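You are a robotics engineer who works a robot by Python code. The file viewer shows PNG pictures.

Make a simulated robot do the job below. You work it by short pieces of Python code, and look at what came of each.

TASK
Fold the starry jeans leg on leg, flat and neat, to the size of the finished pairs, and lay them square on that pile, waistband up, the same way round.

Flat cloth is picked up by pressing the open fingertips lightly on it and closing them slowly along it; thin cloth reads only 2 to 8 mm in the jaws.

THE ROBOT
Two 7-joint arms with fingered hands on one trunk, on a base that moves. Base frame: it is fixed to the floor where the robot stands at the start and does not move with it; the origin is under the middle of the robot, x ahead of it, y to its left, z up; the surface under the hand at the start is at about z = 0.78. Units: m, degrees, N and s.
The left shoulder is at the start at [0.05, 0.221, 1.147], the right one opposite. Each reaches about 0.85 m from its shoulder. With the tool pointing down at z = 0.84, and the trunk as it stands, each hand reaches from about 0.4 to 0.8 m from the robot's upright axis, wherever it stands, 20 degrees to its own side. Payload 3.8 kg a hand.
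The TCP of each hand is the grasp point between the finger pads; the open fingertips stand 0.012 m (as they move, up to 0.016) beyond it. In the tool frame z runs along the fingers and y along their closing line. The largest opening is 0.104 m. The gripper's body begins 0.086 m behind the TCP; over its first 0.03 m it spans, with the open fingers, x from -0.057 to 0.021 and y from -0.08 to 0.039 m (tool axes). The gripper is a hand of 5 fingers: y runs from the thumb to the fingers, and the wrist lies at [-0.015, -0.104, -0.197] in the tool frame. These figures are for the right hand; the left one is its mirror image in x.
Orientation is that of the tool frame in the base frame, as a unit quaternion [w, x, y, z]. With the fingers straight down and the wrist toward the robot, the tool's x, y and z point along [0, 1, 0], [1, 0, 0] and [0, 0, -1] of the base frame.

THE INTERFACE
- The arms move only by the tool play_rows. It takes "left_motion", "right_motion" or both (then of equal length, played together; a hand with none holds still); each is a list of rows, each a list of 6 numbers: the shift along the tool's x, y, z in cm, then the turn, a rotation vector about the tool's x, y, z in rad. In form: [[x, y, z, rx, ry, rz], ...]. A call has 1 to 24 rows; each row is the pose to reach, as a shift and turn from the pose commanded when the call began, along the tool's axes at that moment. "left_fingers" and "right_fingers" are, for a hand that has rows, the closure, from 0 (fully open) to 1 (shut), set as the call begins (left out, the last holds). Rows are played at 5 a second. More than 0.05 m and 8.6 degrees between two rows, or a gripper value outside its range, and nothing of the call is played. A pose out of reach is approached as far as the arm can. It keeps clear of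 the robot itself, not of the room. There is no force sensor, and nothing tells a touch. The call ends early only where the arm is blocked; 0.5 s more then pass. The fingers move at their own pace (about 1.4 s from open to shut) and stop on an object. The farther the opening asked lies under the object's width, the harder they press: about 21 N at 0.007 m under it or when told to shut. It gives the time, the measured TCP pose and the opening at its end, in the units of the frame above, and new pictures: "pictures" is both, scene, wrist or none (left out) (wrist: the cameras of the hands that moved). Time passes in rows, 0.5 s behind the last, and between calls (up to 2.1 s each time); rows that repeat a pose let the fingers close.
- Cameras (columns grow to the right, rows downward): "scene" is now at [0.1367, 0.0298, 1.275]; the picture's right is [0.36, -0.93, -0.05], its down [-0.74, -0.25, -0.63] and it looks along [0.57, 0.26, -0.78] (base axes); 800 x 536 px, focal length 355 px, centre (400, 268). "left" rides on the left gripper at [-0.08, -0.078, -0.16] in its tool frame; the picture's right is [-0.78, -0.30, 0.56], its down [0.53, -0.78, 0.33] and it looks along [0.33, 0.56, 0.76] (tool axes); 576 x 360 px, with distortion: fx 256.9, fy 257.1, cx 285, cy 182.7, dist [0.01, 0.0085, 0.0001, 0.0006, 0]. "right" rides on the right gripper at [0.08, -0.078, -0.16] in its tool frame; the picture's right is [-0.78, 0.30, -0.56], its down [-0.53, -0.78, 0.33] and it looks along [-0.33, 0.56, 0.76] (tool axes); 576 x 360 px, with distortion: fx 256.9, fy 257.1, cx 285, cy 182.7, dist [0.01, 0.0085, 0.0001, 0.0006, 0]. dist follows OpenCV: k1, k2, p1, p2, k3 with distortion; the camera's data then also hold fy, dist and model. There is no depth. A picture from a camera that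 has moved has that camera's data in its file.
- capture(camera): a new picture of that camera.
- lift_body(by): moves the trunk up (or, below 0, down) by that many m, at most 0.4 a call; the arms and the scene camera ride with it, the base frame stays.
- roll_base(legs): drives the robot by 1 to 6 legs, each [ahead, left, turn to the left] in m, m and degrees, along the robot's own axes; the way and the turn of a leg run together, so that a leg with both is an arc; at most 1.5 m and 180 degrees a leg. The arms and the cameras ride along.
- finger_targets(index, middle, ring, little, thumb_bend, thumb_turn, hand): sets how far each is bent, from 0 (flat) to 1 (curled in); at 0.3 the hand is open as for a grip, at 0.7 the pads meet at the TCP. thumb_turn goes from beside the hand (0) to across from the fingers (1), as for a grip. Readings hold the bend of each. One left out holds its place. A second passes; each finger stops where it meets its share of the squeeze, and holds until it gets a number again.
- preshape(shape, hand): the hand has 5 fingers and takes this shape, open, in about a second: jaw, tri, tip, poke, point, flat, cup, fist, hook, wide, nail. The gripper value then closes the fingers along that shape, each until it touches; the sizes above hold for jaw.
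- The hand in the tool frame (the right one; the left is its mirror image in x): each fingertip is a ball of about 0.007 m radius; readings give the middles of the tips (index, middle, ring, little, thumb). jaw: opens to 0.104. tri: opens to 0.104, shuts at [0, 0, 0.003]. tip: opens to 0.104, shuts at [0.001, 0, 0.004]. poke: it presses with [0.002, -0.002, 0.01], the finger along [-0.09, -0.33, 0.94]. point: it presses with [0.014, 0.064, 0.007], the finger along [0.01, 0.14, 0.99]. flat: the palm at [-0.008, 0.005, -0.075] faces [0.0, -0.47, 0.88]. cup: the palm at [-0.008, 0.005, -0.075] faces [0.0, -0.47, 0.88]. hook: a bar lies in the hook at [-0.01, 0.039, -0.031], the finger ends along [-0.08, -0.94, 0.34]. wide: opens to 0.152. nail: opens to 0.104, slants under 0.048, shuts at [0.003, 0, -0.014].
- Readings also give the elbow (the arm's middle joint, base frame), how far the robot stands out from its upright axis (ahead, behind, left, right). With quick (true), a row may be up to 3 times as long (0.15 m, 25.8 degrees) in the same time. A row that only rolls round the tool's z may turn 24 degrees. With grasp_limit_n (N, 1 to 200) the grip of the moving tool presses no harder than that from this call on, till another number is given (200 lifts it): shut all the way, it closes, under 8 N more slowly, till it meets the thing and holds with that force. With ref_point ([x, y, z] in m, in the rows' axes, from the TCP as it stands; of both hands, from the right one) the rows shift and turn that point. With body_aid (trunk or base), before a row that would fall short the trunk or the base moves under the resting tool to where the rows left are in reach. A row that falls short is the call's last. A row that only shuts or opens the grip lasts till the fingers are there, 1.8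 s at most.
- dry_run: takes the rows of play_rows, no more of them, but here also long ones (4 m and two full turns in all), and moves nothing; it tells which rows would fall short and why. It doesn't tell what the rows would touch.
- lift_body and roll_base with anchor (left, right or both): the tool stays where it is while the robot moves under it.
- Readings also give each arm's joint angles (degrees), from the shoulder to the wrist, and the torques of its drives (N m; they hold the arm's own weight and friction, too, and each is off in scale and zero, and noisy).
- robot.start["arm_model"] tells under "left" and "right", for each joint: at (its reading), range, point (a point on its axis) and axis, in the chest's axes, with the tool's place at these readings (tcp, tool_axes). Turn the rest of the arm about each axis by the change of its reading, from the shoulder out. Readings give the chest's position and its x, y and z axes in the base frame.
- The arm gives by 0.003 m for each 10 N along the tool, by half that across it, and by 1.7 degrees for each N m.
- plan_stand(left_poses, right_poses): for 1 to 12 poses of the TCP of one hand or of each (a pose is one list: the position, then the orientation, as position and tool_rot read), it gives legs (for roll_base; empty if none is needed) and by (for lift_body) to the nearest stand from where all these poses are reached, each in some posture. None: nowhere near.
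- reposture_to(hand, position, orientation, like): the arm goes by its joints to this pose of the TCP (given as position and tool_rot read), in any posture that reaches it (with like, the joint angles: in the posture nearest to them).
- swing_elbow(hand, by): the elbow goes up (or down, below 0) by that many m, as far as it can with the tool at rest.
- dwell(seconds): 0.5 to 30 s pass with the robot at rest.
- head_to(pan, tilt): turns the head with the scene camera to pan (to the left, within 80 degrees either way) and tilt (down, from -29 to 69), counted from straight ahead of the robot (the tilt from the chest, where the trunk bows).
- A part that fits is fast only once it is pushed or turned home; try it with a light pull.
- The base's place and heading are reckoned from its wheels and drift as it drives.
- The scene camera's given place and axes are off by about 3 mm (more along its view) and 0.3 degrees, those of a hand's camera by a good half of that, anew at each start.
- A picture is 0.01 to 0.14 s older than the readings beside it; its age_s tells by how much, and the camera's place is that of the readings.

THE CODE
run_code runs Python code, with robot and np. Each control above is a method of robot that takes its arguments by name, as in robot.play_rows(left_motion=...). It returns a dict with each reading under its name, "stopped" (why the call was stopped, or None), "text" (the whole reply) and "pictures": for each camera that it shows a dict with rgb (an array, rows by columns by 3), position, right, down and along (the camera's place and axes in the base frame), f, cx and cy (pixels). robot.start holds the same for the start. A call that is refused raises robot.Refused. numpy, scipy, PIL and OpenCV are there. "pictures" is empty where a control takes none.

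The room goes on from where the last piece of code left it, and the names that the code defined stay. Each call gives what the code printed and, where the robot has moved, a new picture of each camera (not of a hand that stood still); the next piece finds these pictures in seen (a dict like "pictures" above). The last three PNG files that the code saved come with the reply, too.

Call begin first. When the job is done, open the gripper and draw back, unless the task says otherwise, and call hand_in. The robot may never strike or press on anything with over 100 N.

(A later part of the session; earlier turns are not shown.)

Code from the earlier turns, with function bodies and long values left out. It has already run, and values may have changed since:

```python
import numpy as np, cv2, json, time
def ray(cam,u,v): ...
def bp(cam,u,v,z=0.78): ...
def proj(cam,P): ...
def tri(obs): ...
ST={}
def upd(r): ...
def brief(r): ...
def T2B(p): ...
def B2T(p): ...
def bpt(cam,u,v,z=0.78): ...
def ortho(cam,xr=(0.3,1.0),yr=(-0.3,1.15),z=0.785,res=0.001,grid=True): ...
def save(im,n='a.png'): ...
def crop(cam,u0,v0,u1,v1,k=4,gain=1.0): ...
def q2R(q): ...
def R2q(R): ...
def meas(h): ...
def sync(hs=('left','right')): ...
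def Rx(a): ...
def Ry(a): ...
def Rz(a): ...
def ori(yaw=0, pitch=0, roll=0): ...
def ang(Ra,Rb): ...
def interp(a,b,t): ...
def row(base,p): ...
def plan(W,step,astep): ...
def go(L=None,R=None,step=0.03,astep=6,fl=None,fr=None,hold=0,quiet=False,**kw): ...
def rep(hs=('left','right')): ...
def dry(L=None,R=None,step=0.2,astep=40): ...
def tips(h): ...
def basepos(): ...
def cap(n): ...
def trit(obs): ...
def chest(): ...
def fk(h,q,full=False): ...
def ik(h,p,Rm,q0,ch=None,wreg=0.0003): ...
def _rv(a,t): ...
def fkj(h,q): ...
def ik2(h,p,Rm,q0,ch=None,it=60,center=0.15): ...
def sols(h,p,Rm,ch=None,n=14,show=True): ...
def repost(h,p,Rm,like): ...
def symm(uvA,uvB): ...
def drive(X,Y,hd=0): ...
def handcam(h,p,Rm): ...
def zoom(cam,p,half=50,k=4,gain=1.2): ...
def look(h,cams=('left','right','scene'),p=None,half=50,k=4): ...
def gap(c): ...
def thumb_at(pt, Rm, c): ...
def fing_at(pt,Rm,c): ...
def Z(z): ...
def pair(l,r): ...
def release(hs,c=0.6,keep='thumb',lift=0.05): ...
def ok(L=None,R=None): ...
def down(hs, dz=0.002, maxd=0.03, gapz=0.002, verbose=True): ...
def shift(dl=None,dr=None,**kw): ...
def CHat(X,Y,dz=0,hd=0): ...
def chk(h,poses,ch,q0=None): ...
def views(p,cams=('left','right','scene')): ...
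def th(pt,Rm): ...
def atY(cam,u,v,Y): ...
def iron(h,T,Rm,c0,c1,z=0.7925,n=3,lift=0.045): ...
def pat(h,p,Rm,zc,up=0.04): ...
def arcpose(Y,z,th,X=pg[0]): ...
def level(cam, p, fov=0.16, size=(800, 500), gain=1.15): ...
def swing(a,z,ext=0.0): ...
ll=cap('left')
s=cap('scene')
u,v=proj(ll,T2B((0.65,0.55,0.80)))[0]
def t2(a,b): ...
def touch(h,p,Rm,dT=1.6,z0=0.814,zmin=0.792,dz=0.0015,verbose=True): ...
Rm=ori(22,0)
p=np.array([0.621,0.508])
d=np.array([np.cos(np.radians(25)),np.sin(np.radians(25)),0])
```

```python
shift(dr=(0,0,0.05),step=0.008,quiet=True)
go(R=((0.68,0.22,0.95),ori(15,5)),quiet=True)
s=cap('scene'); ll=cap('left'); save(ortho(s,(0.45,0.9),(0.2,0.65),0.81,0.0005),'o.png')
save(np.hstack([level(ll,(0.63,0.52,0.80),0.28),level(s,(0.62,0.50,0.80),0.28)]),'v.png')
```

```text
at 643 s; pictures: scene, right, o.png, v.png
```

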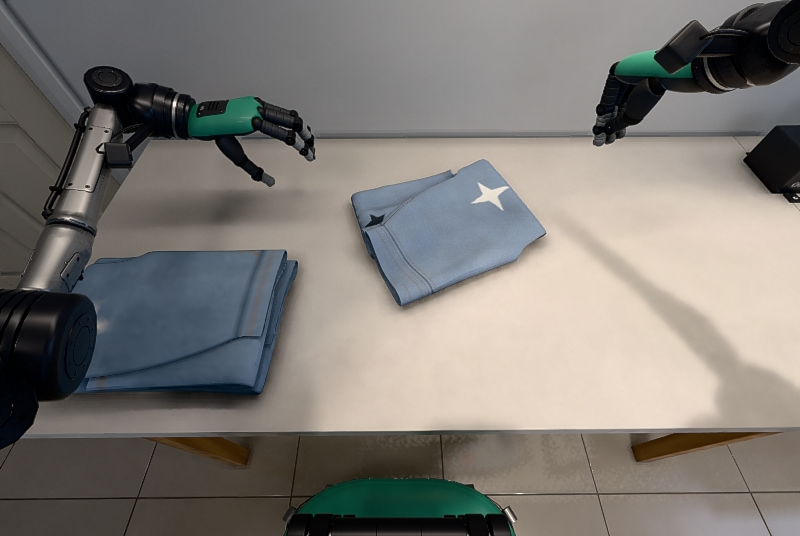

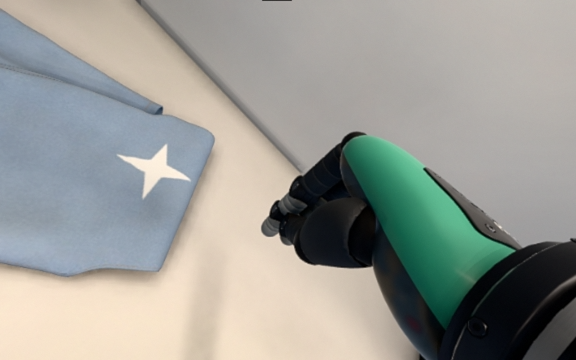

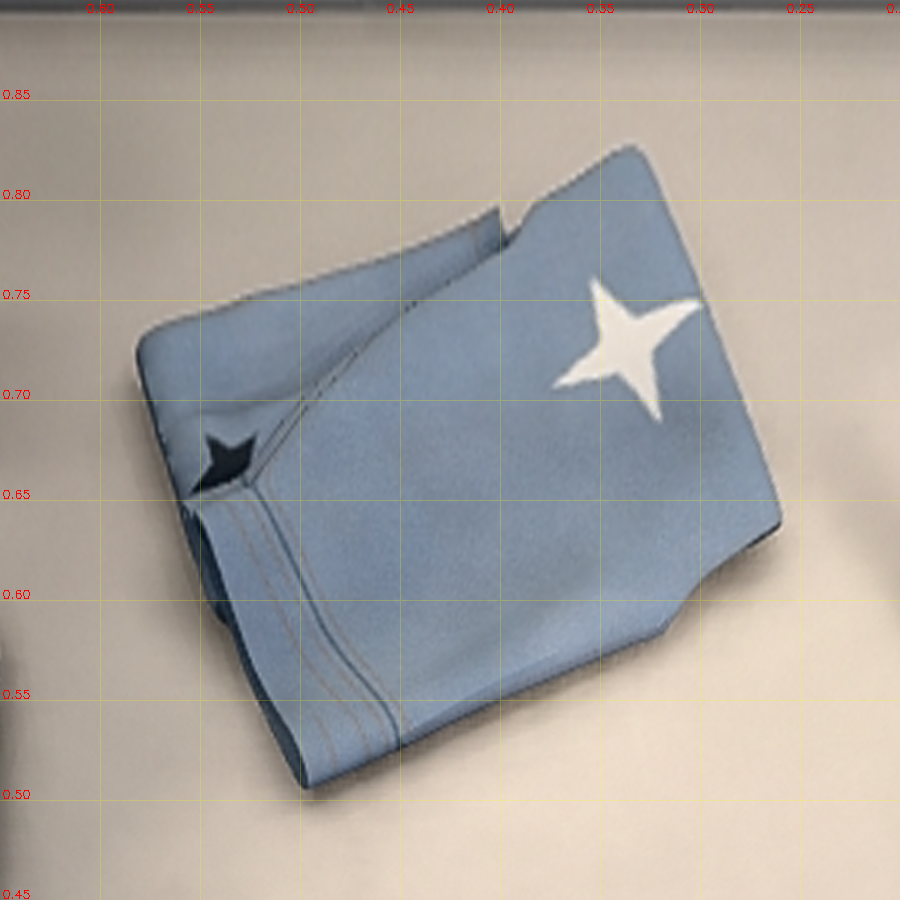

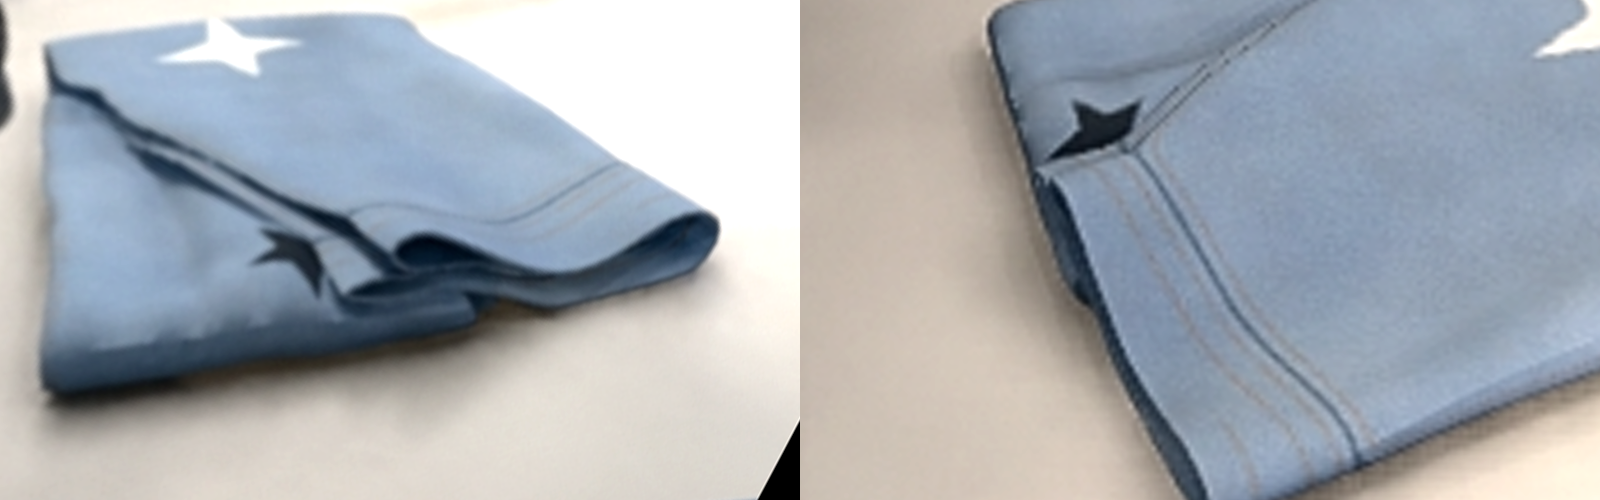

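```python
RL=ori(-55,8)
WL=[((0.66,0.63,0.93),ori(-72,20)),((0.56,0.52,0.90),RL),((0.538,0.482,0.85),RL)]
chk('left',WL,chest())
if ok(L=WL+[((0.538,0.482,0.79),RL)]):
    go(L=WL,fl=1.0,grasp_limit_n=200)
    zl=touch('left',(0.538,0.482),RL,dT=1.5,z0=0.806,zmin=0.788,dz=0.002)
    rep(['left'])
RR=ori(100,0)
WR=[((0.70,0.36,0.93),ori(55,3)),((0.70,0.50,0.88),RR),((0.698,0.551,0.85),RR)]
print(ok(R=WR+[((0.698,0.551,0.795),RR),((0.675,0.543,0.795),RR)]))
save(np.hstack([level(cap('left'),(0.56,0.48,0.80),0.28),level(cap('scene'),(0.62,0.50,0.80),0.28)]),'v.png')
```

```text
left [0.66 0.63 0.93] [ 49.  42. -27.  95.  94. -71. -45.] err 0.000 margin 44 [0.33 0.91 0.97]
   left [0.56 0.52 0.9 ] [ 58.  46. -55. 125.  60. -63.  12.] err 0.000 margin 19 [0.35 0.92 0.99]
   left [0.538 0.482 0.85 ] [ 55.  42. -62. 124.  47. -60.  18.] err 0.000 margin 20 [0.35 0.89 0.97]
left t=648.0 p [0.5368 0.4819 0.8503] d(mm) [-1.2 -0.1  0.3] da 0.1 w 0.0001 bend [0.7, 0.71, 0.71, 0.44, 0.71, 1.0] q [29.7, 23.2, -36.2, 125.0, 37.8, -77.9, -1.4] elb [0.2876 0.819  0.8748]
  0.8040 0.8037 -0.34
  0.8020 0.8020 -0.30
  0.8000 0.8000 -0.53
  0.7980 0.7983 -0.67
  0.7960 0.7981 -1.39
  0.7940 0.7977 -1.95
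left t=655.4 p [0.5377 0.4824 0.7977] d(mm) [-0.3  0.4  3.7] da 0.4 w 0.0001 bend [0.71, 0.71, 0.72, 0.46, 0.71, 1.0] q [24.6, 24.8, -38.0, 120.8, 35.5, -68.9, -5.0] elb [0.2631 0.8295 0.8654]
True
at 656 s; pictures: scene, left, v.png
```

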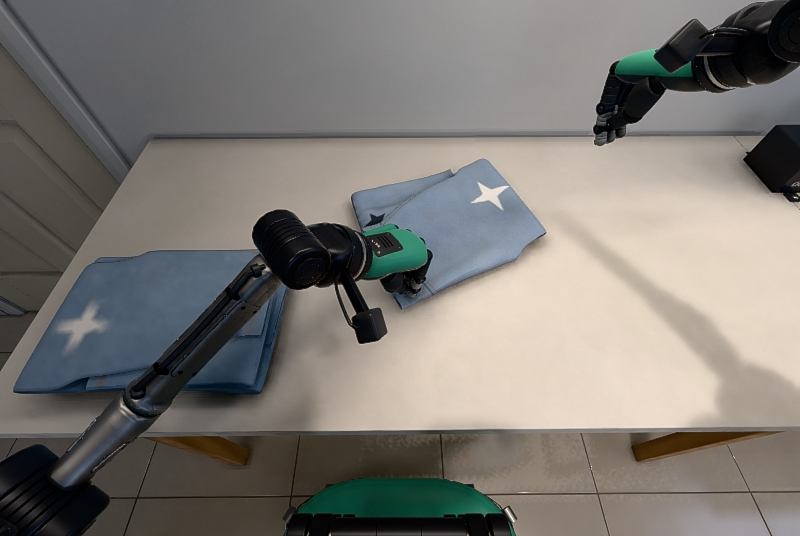

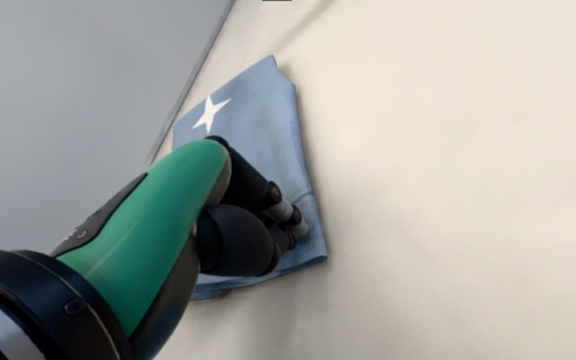

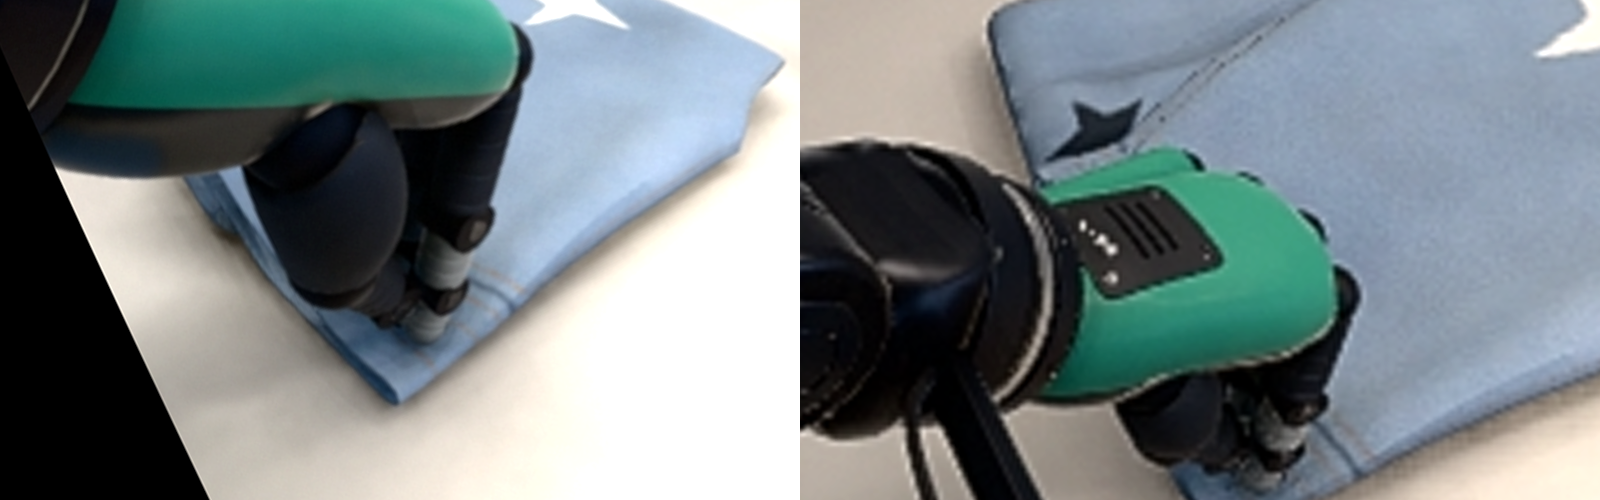

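```python
go(R=WR[:2],quiet=True)
zr=touch('right',(0.699,0.541),RR,dT=1.8,z0=0.808,zmin=0.793)
d=np.array([np.cos(np.radians(18)),np.sin(np.radians(18)),0])
shift(dr=-0.022*d,step=0.004)
save(np.hstack([level(cap('right'),(0.65,0.54,0.80),0.22),level(cap('scene'),(0.65,0.52,0.80),0.28)]),'v.png')
```

```text
0.8065 0.8090 0.52
  0.8050 0.8075 -0.12
  0.8035 0.8062 -0.46
  0.8020 0.8061 -0.38
  0.8005 0.8041 -1.03
  0.7990 0.8025 -1.64
  0.7975 0.8013 -2.32
right t=668.5 p [0.6783 0.536  0.8021] d(mm) [0.2 1.8 4.6] da 0.3 w 0.0 bend [0.72, 0.72, 0.72, 0.72, 0.7, 1.0] q [72.6, 8.7, -60.4, 53.5, 87.8, -76.0, -66.9] elb [0.4331 0.2582 1.003 ]
at 669 s; pictures: scene, right, v.png
```

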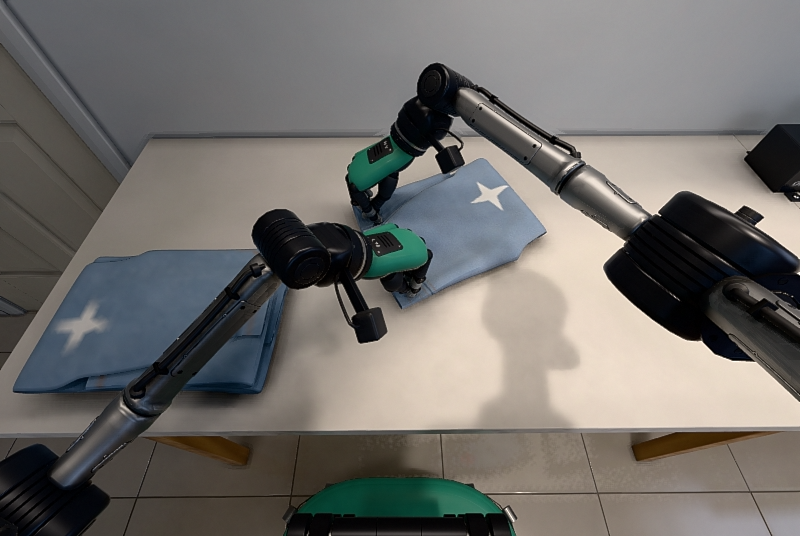

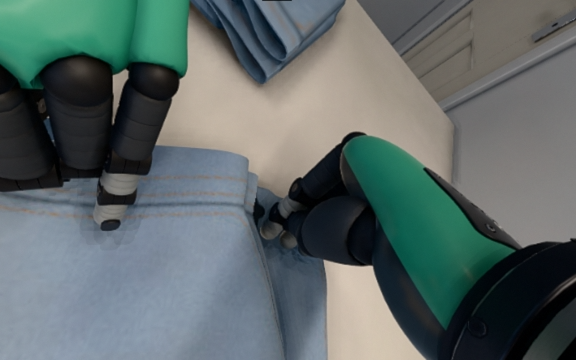

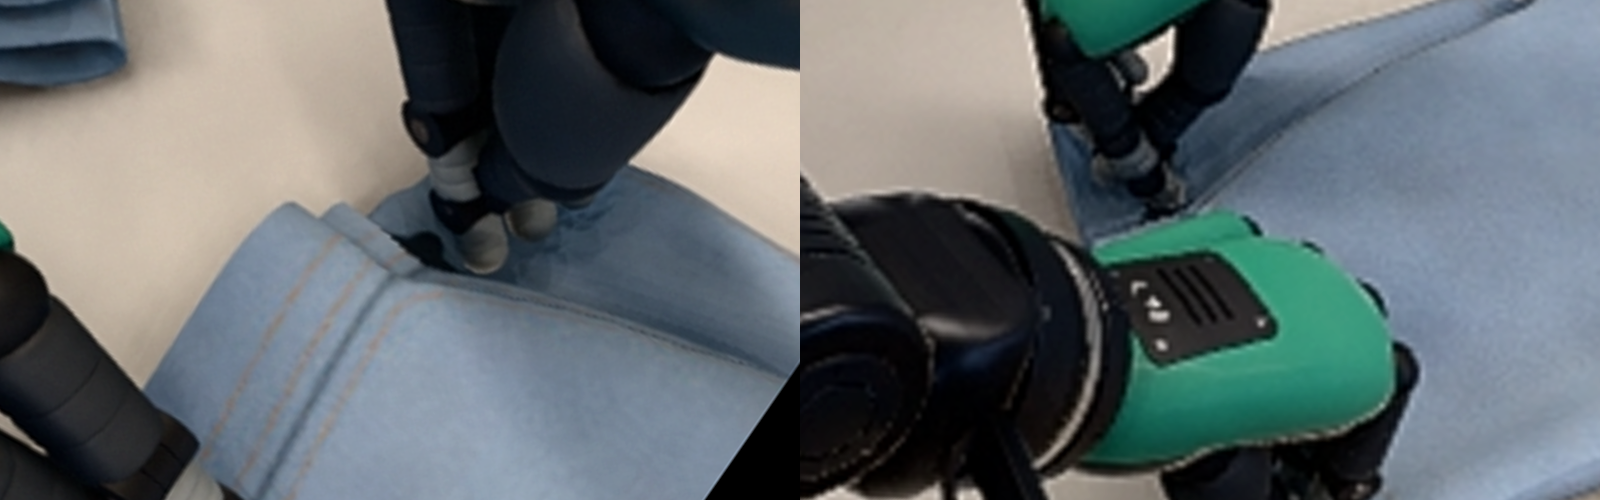

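```python
shift(dr=(0,0,0.06),dl=(0,0,0.06),step=0.008,quiet=True)
go(R=[((0.70,0.40,0.92),ori(80,0)),((0.66,0.26,0.96),ori(50,3))],quiet=True)
WL=[((0.58,0.56,0.92),ori(-60,12)),((0.66,0.66,0.94),ori(-72,20)),((0.68,0.71,0.92),ori(-80,30))]
if ok(L=WL): go(L=WL)
s=cap('scene'); ll=cap('left'); save(ortho(s,(0.45,0.9),(0.2,0.65),0.81,0.0005),'o.png')
save(np.hstack([level(ll,(0.62,0.52,0.80),0.28),level(s,(0.62,0.50,0.80),0.28)]),'v.png')
```

```text
left t=676.3 p [0.6798 0.7113 0.921 ] d(mm) [-0.2  1.3  1. ] da 0.2 w 0.0001 bend [0.72, 0.7, 0.71, 0.46, 0.72, 1.0] q [47.4, 30.9, -5.5, 74.4, 96.2, -92.5, -67.7] elb [0.3477 0.8674 0.9425]
at 676 s; pictures: scene, right, left, o.png, v.png
```

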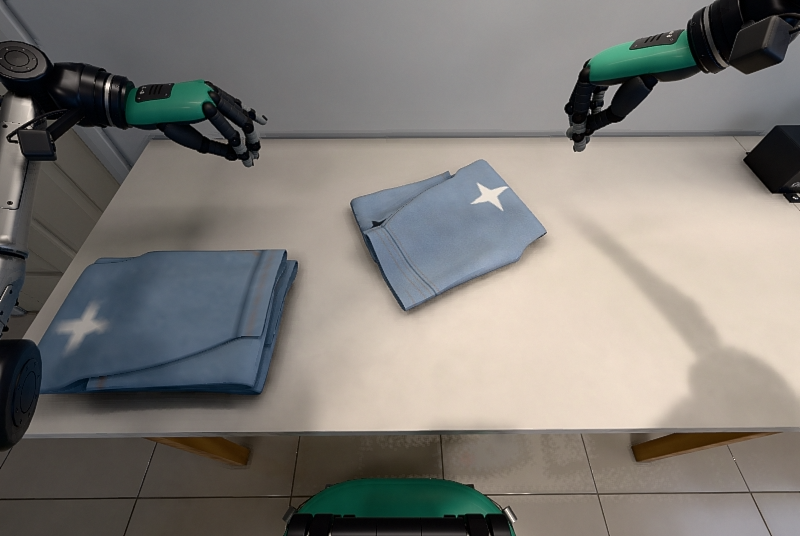

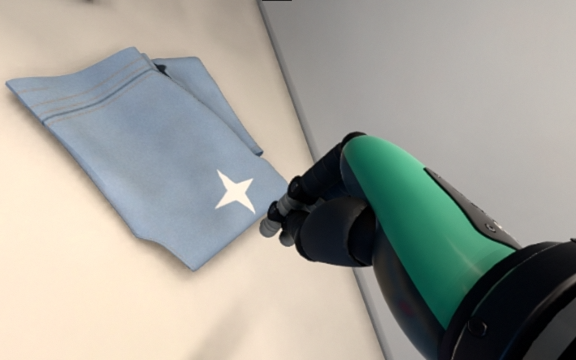

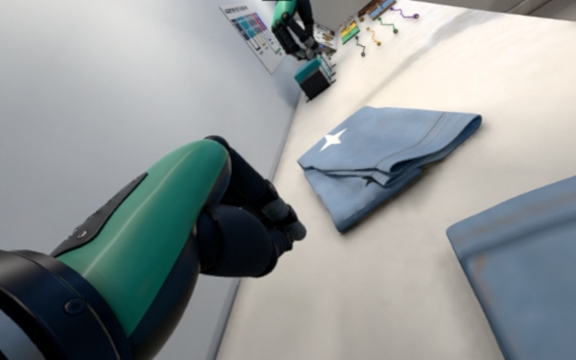

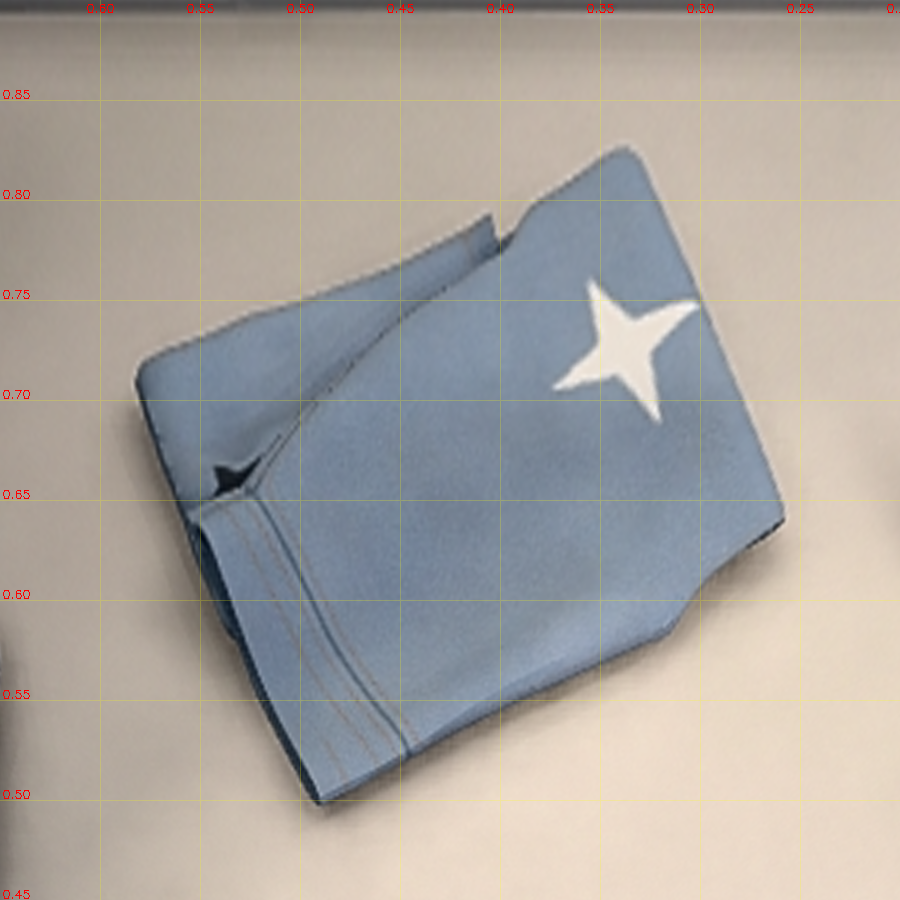

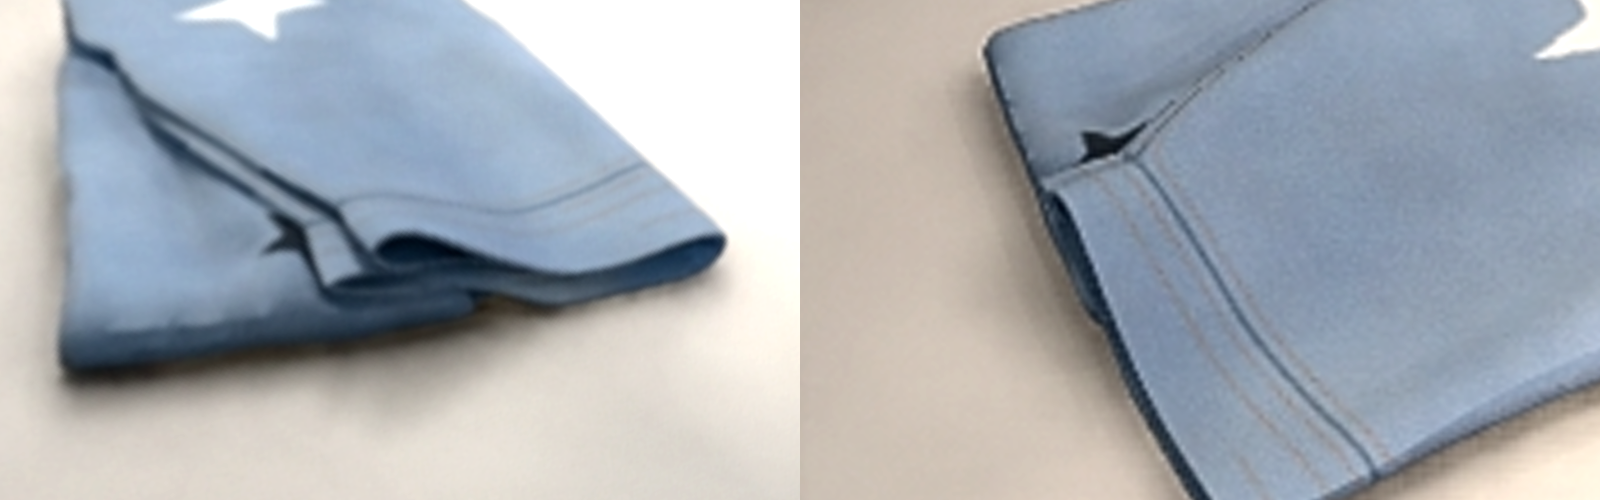

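```python
WL=[((0.66,0.65,0.94),ori(-72,20)),((0.56,0.52,0.90),RL)]
go(L=WL,quiet=True)
zl=touch('left',(0.533,0.476),RL,dT=1.5,z0=0.802,zmin=0.790,dz=0.002,verbose=False)
go(R=[((0.69,0.40,0.92),ori(80,0)),((0.69,0.50,0.88),RR)],quiet=True)
zr=touch('right',(0.686,0.541),RR,dT=1.8,z0=0.805,zmin=0.796,verbose=False)
print(zl,zr)
d=np.array([np.cos(np.radians(22)),np.sin(np.radians(22)),0])
shift(dr=-0.019*d,step=0.004)
shift(dr=(0,0,0.06),dl=(0,0,0.06),step=0.008,quiet=True)
go(R=[((0.70,0.40,0.92),ori(80,0)),((0.66,0.26,0.96),ori(50,3))],quiet=True)
WL=[((0.58,0.56,0.92),ori(-60,12)),((0.66,0.66,0.94),ori(-72,20)),((0.68,0.71,0.92),ori(-80,30))]
if ok(L=WL): go(L=WL)
s=cap('scene'); ll=cap('left'); save(ortho(s,(0.45,0.9),(0.2,0.65),0.81,0.0005),'o.png')
save(np.hstack([level(ll,(0.62,0.52,0.80),0.28),level(s,(0.62,0.50,0.80),0.28)]),'v.png')
```

```text
0.796 0.7960000000000004
right t=695.4 p [0.6693 0.5344 0.7997] d(mm) [0.9 0.5 3.7] da 0.2 w 0.0 bend [0.71, 0.73, 0.72, 0.72, 0.7, 1.0] q [70.9, 10.3, -60.0, 57.6, 86.7, -75.9, -65.0] elb [0.4295 0.2504 0.9954]
left t=703.3 p [0.6785 0.7103 0.9204] d(mm) [-1.5  0.3  0.4] da 0.3 w 0.0001 bend [0.72, 0.68, 0.71, 0.45, 0.72, 1.0] q [47.5, 31.6, -6.6, 74.1, 97.3, -91.9, -68.0] elb [0.3471 0.8714 0.9478]
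at 703 s; pictures: scene, o.png, v.png
```

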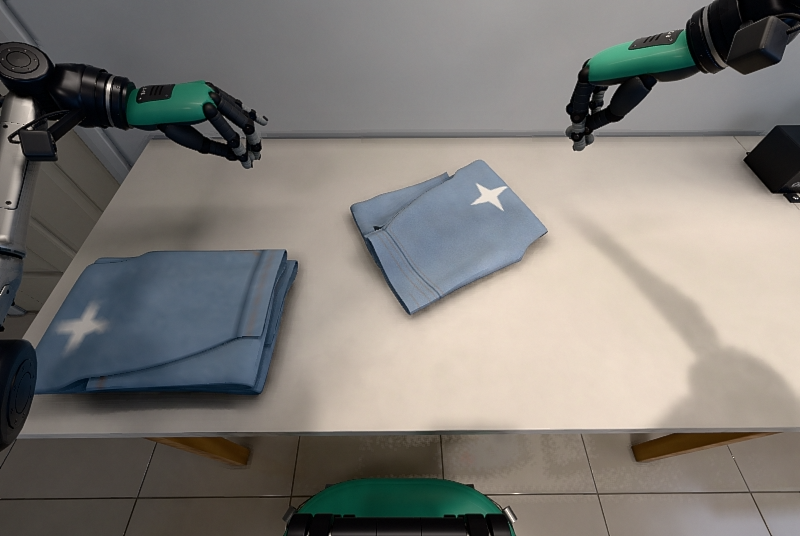

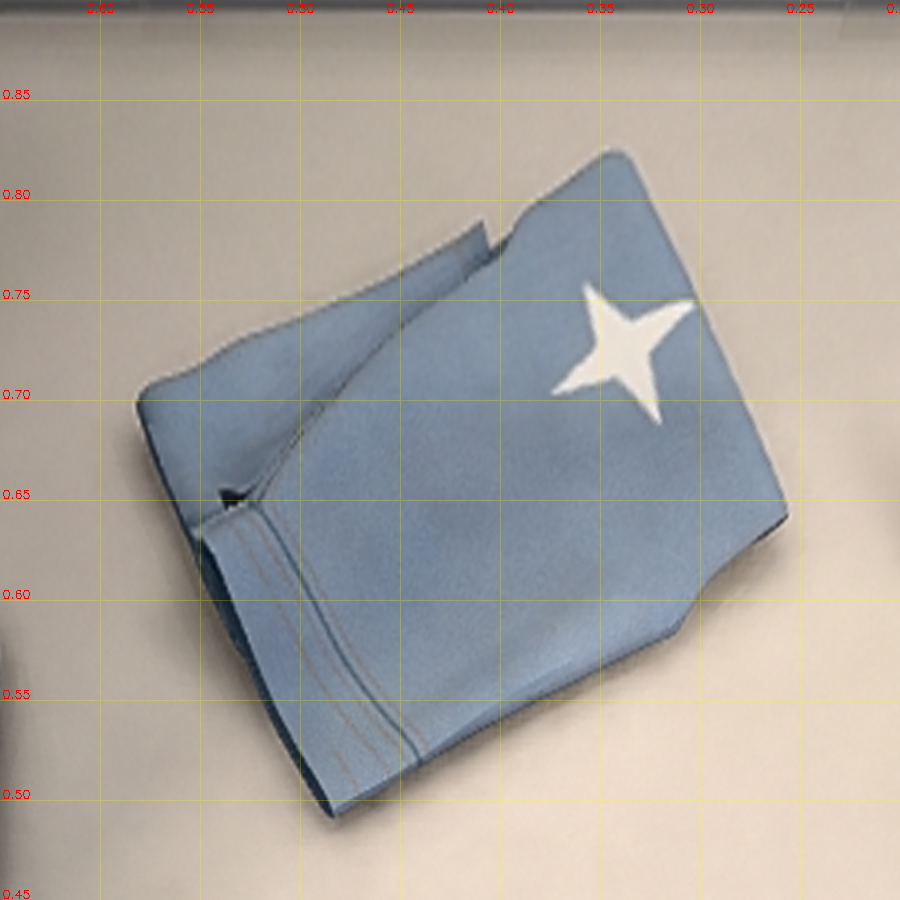

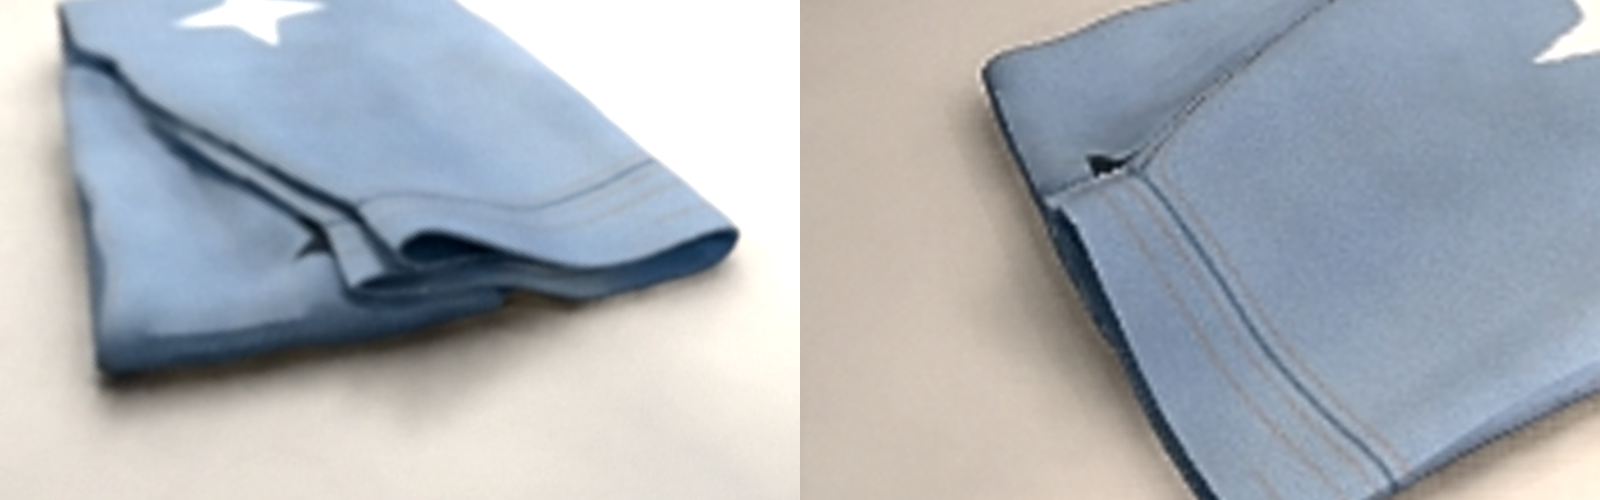

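```python
RL=ori(0,4)
WL=[((0.66,0.65,0.94),ori(-72,20)),((0.57,0.52,0.91),ori(-35,8)),((0.533,0.455,0.85),RL)]
if ok(L=WL+[((0.533,0.455,0.79),RL)]):
    go(L=WL,quiet=True)
    go(L=((0.533,0.455,0.802),RL),step=0.008,quiet=True)
    go(L=((0.533,0.455,0.791),RL),step=0.002,hold=1)
    WR=[((0.69,0.40,0.92),ori(80,0)),((0.68,0.50,0.88),RR),((0.678,0.540,0.83),RR)]
    if ok(R=WR):
        go(R=WR,quiet=True)
        go(R=((0.678,0.540,0.806),RR),step=0.008,quiet=True)
        go(R=((0.678,0.540,0.797),RR),step=0.002,hold=1)
        d=np.array([np.cos(np.radians(25)),np.sin(np.radians(25)),0])
        shift(dr=-0.021*d,step=0.004)
save(np.hstack([level(cap('right'),(0.62,0.52,0.80),0.22),level(cap('left'),(0.60,0.50,0.80),0.28)]),'v.png')
```

```text
left t=712.4 p [0.5329 0.4562 0.7992] d(mm) [-0.1  1.2  8.2] da 0.7 w 0.0001 bend [0.72, 0.7, 0.72, 0.45, 0.72, 1.0] q [31.0, 10.3, -57.6, 116.9, -11.8, -97.5, 56.3] elb [0.2893 0.7455 0.8568]
right t=718.0 p [0.6777 0.5418 0.8006] d(mm) [-0.3  1.8  3.6] da 0.2 w 0.0 bend [0.71, 0.73, 0.72, 0.72, 0.7, 1.0] q [72.4, 7.5, -59.9, 52.7, 86.7, -76.1, -66.8] elb [0.4372 0.2638 1.0026]
right t=719.7 p [0.6581 0.5337 0.801 ] d(mm) [-0.8  2.6  4. ] da 0.4 w 0.0 bend [0.71, 0.73, 0.72, 0.72, 0.7, 1.0] q [69.6, 12.2, -59.9, 62.0, 85.9, -75.9, -62.9] elb [0.4274 0.2379 0.9893]
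at 720 s; pictures: scene, right, left, v.png
```

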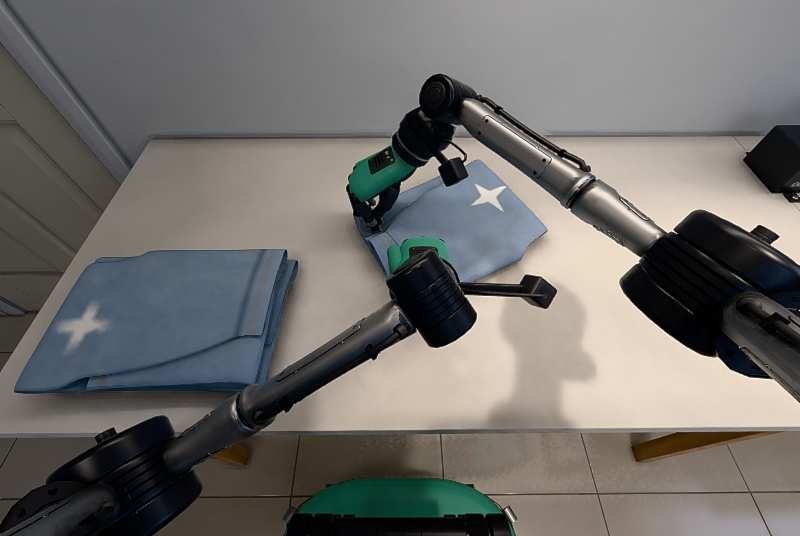

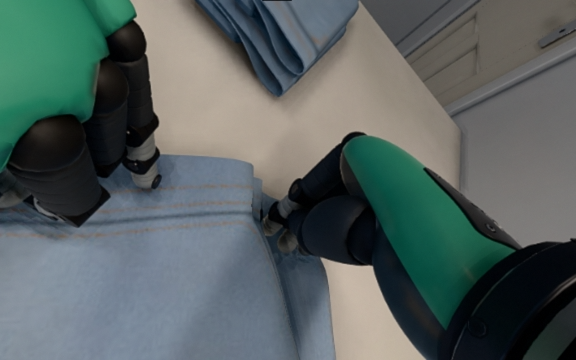

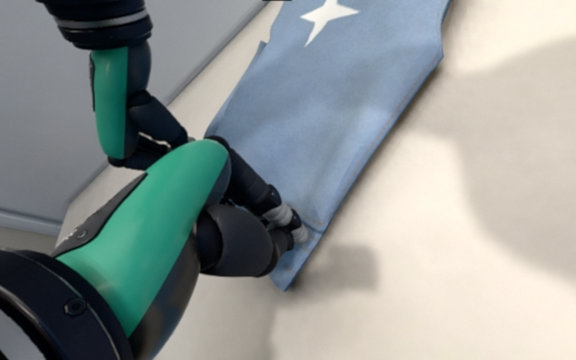

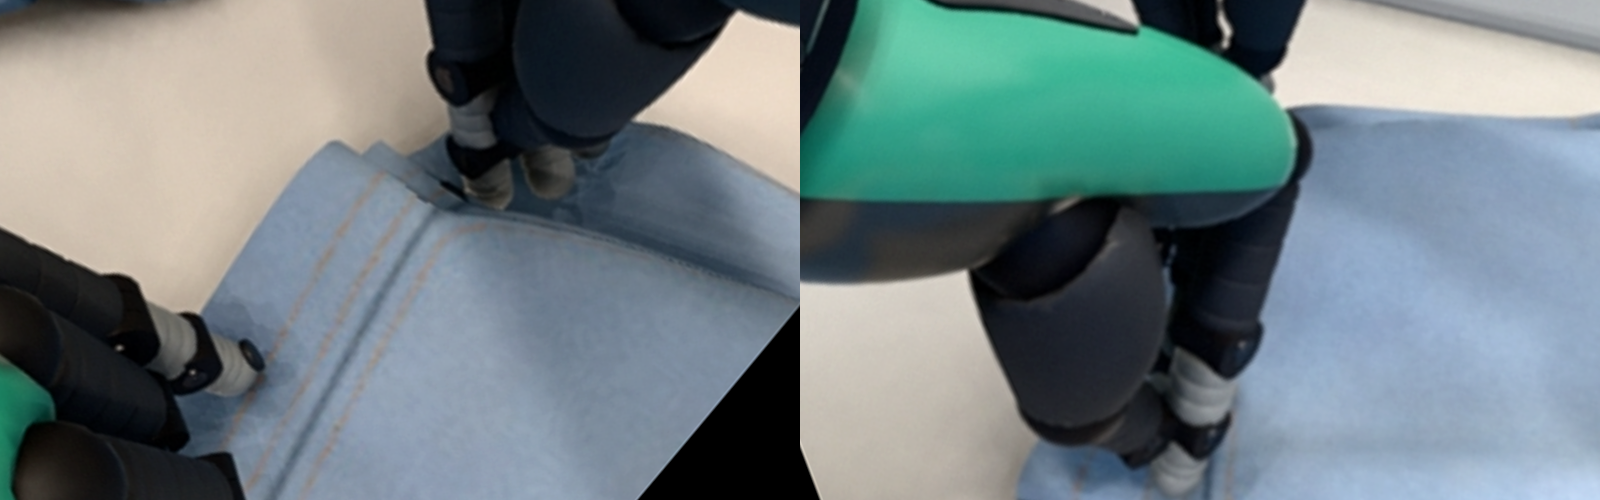

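```python
shift(dr=(0,0,0.06),dl=(0,0,0.07),step=0.008,quiet=True)
go(R=[((0.70,0.40,0.92),ori(80,0)),((0.66,0.26,0.96),ori(50,3))],quiet=True)
WL=[((0.57,0.54,0.93),ori(-35,10)),((0.66,0.66,0.95),ori(-72,20)),((0.68,0.71,0.92),ori(-80,30))]
if ok(L=WL): go(L=WL)
s=cap('scene'); ll=cap('left'); save(ortho(s,(0.45,0.9),(0.2,0.65),0.805,0.0005),'o.png')
save(np.hstack([level(ll,(0.62,0.52,0.80),0.28),level(s,(0.62,0.50,0.80),0.28)]),'v.png')
```

```text
left t=730.9 p [0.6785 0.7103 0.9196] d(mm) [-1.5  0.3 -0.4] da 0.2 w 0.0001 bend [0.74, 0.67, 0.71, 0.45, 0.73, 1.0] q [47.4, 31.3, -6.2, 74.5, 96.7, -92.0, -67.8] elb [0.3473 0.869  0.9432]
at 731 s; pictures: scene, right, left, o.png, v.png
```

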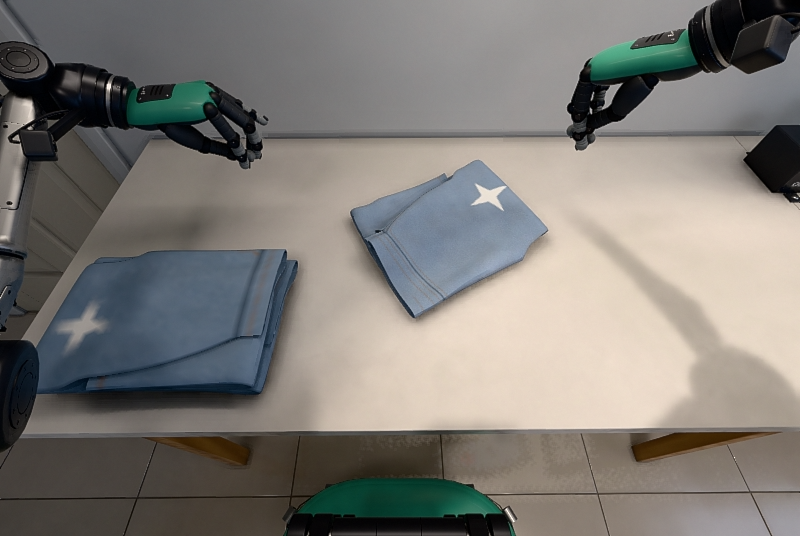

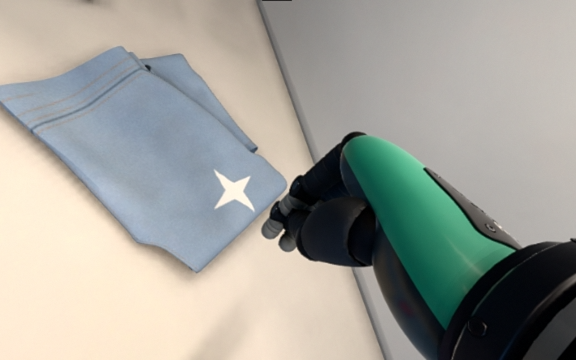

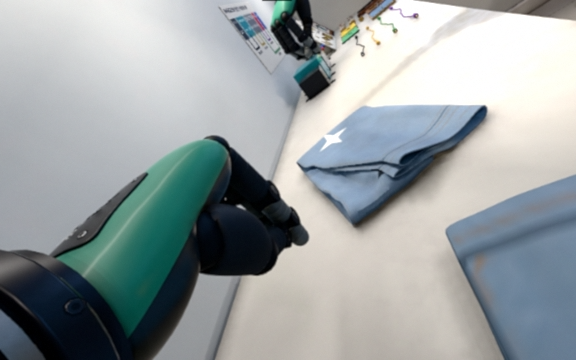

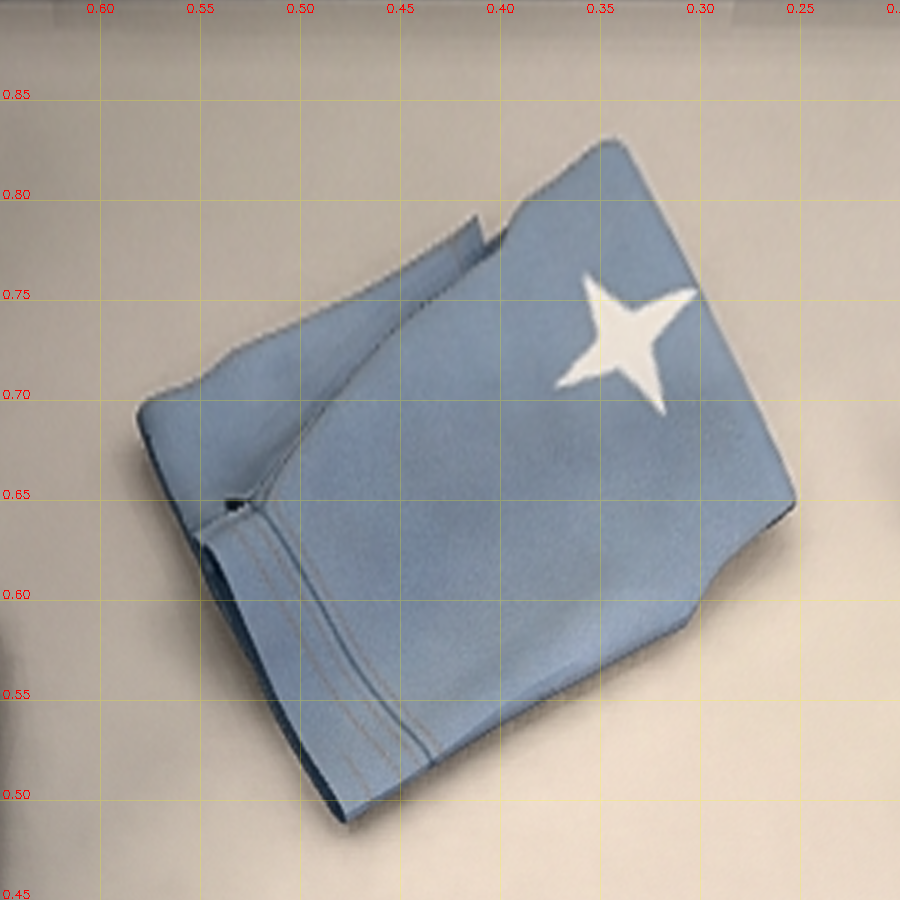

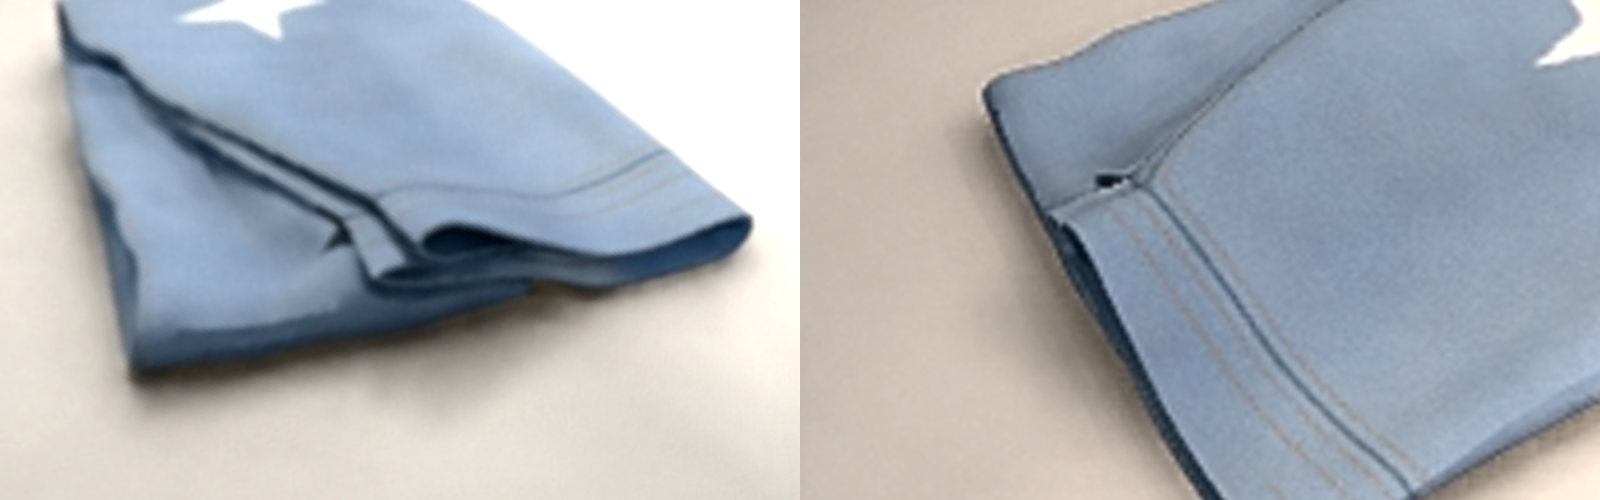

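```python
def lvpx(cam,p,fov,u,v,size=(800,500)):
    c=B2T(np.array(cam['position'])); p=np.array(p,float); d=p-c; d/=np.linalg.norm(d)
    r=np.cross(d,[0,0,1]); r/=np.linalg.norm(r); dn=np.cross(d,r)
    P=p+(u-size[0]/2)*fov/size[0]*r+(v-size[1]/2)*fov/size[0]*dn
    uv=proj(cam,T2B(P))[0]; return (cam,uv[0],uv[1])
A=lambda u,v: lvpx(ll,(0.62,0.52,0.80),0.28,u,v); B=lambda u,v: lvpx(s,(0.62,0.50,0.80),0.28,u-800,v)
print('far corner',trit([A(134,370),B(983,92)]))
print('lower wb',trit([A(370,280),B(1052,218)]))
print('upper wb',trit([A(422,242),B(1068,228)]))
print('upper seam',trit([A(365,193),B(1140,185)]))
for uv in [(134,372),(250,357),(380,330),(530,293)]:
    print([np.round(bpt(*A(*uv),z),3) for z in (0.785,0.79)])
for uv in [(983,92),(1020,175),(1060,255),(1100,322),(1125,360)]:
    print([np.round(bpt(*B(*uv),z),3) for z in (0.79,0.80)])
```

```text
far corner (array([0.6981, 0.5843, 0.7934]), array([2.9, 2.1]))
lower wb (array([0.6258, 0.5517, 0.8095]), array([0.5, 0.4]))
upper wb (array([0.6104, 0.5447, 0.8217]), array([1.1, 0.8]))
upper seam (array([0.6316, 0.5205, 0.8221]), array([0.4, 0.4]))
[array([0.698, 0.579, 0.785]), array([0.696, 0.585, 0.79 ])]
[array([0.663, 0.567, 0.785]), array([0.661, 0.573, 0.79 ])]
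[array([0.623, 0.547, 0.785]), array([0.622, 0.553, 0.79 ])]
[array([0.574, 0.519, 0.785]), array([0.574, 0.525, 0.79 ])]
[array([0.706, 0.584, 0.79 ]), array([0.697, 0.583, 0.8  ])]
[array([0.664, 0.567, 0.79 ]), array([0.655, 0.566, 0.8  ])]
[array([0.626, 0.55 , 0.79 ]), array([0.618, 0.549, 0.8  ])]
[array([0.596, 0.534, 0.79 ]), array([0.589, 0.534, 0.8  ])]
[array([0.58 , 0.525, 0.79 ]), array([0.573, 0.525, 0.8  ])]
at 731 s; pictures: none, as the robot has not moved
```

```python
AN=26.0; eh=np.array([np.cos(np.radians(AN)),np.sin(np.radians(AN)),0]); nh=np.array([-eh[1],eh[0],0]); F0=np.array([0.699,0.585,0.0])
def PB(e,n,z): return F0+(e-0.23)*eh+n*nh+Z(z)
def pinch_pose(e,nT,zT,c,zF,yaw=AN+90,roll=0):
    d=2*gap(c); pit=np.degrees(np.arcsin(np.clip((zF-zT+0.0017)/d,-0.75,0.75)))
    Rm=ori(yaw,pit,0); return (thumb_at(PB(e,nT,zT),Rm,c),Rm),pit
e0=0.192
(p,Rm),pit=pinch_pose(e0,-0.040,0.802,0.55,0.7895); print(p,pit)
W=[((0.69,0.42,0.92),ori(85,-3)),(p+Z(0.07),Rm)]
if ok(R=W+[(p,Rm),pinch_pose(e0,-0.040,0.802,0.85,0.7895)[0]]):
    go(R=W,fr=0.55,grasp_limit_n=200,hold=1)
    go(R=(p+Z(0.016),Rm),step=0.008,quiet=True)
    go(R=(p+Z(0.002),Rm),step=0.003,hold=1)
    print(tips('right'))
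def vv(p,f=0.16): 
    save(np.vstack([np.hstack([level(cap('left'),p,f),level(cap('scene'),p,f)]),np.hstack([level(cap('right'),p,f),np.zeros((500,800,3),np.uint8)])]),'v.png')
vv(PB(0.19,0,0.80))
```

```text
[0.6689 0.5599 0.7989] -10.122460328041008
right t=736.6 p [0.6702 0.5606 0.8706] d(mm) [1.3 0.6 1.7] da 0.3 w 0.0458 bend [0.52, 0.52, 0.52, 0.52, 0.52, 1.0] q [83.6, -0.8, -63.3, 46.9, 85.8, -89.6, -72.7] elb [0.4501 0.3098 1.0548]
right t=739.8 p [0.6687 0.5611 0.8034] d(mm) [-0.2  1.2  2.5] da 0.3 w 0.0458 bend [0.52, 0.52, 0.52, 0.52, 0.52, 1.0] q [81.6, -1.7, -72.8, 41.5, 91.4, -81.3, -77.9] elb [0.4462 0.3141 1.0431]
[[0.6502 0.5854 0.7941]
 [0.6652 0.5923 0.7936]
 [0.6797 0.6002 0.7979]
 [0.6915 0.6099 0.8098]
 [0.6829 0.5333 0.8053]]
at 740 s; pictures: scene, right, v.png
```

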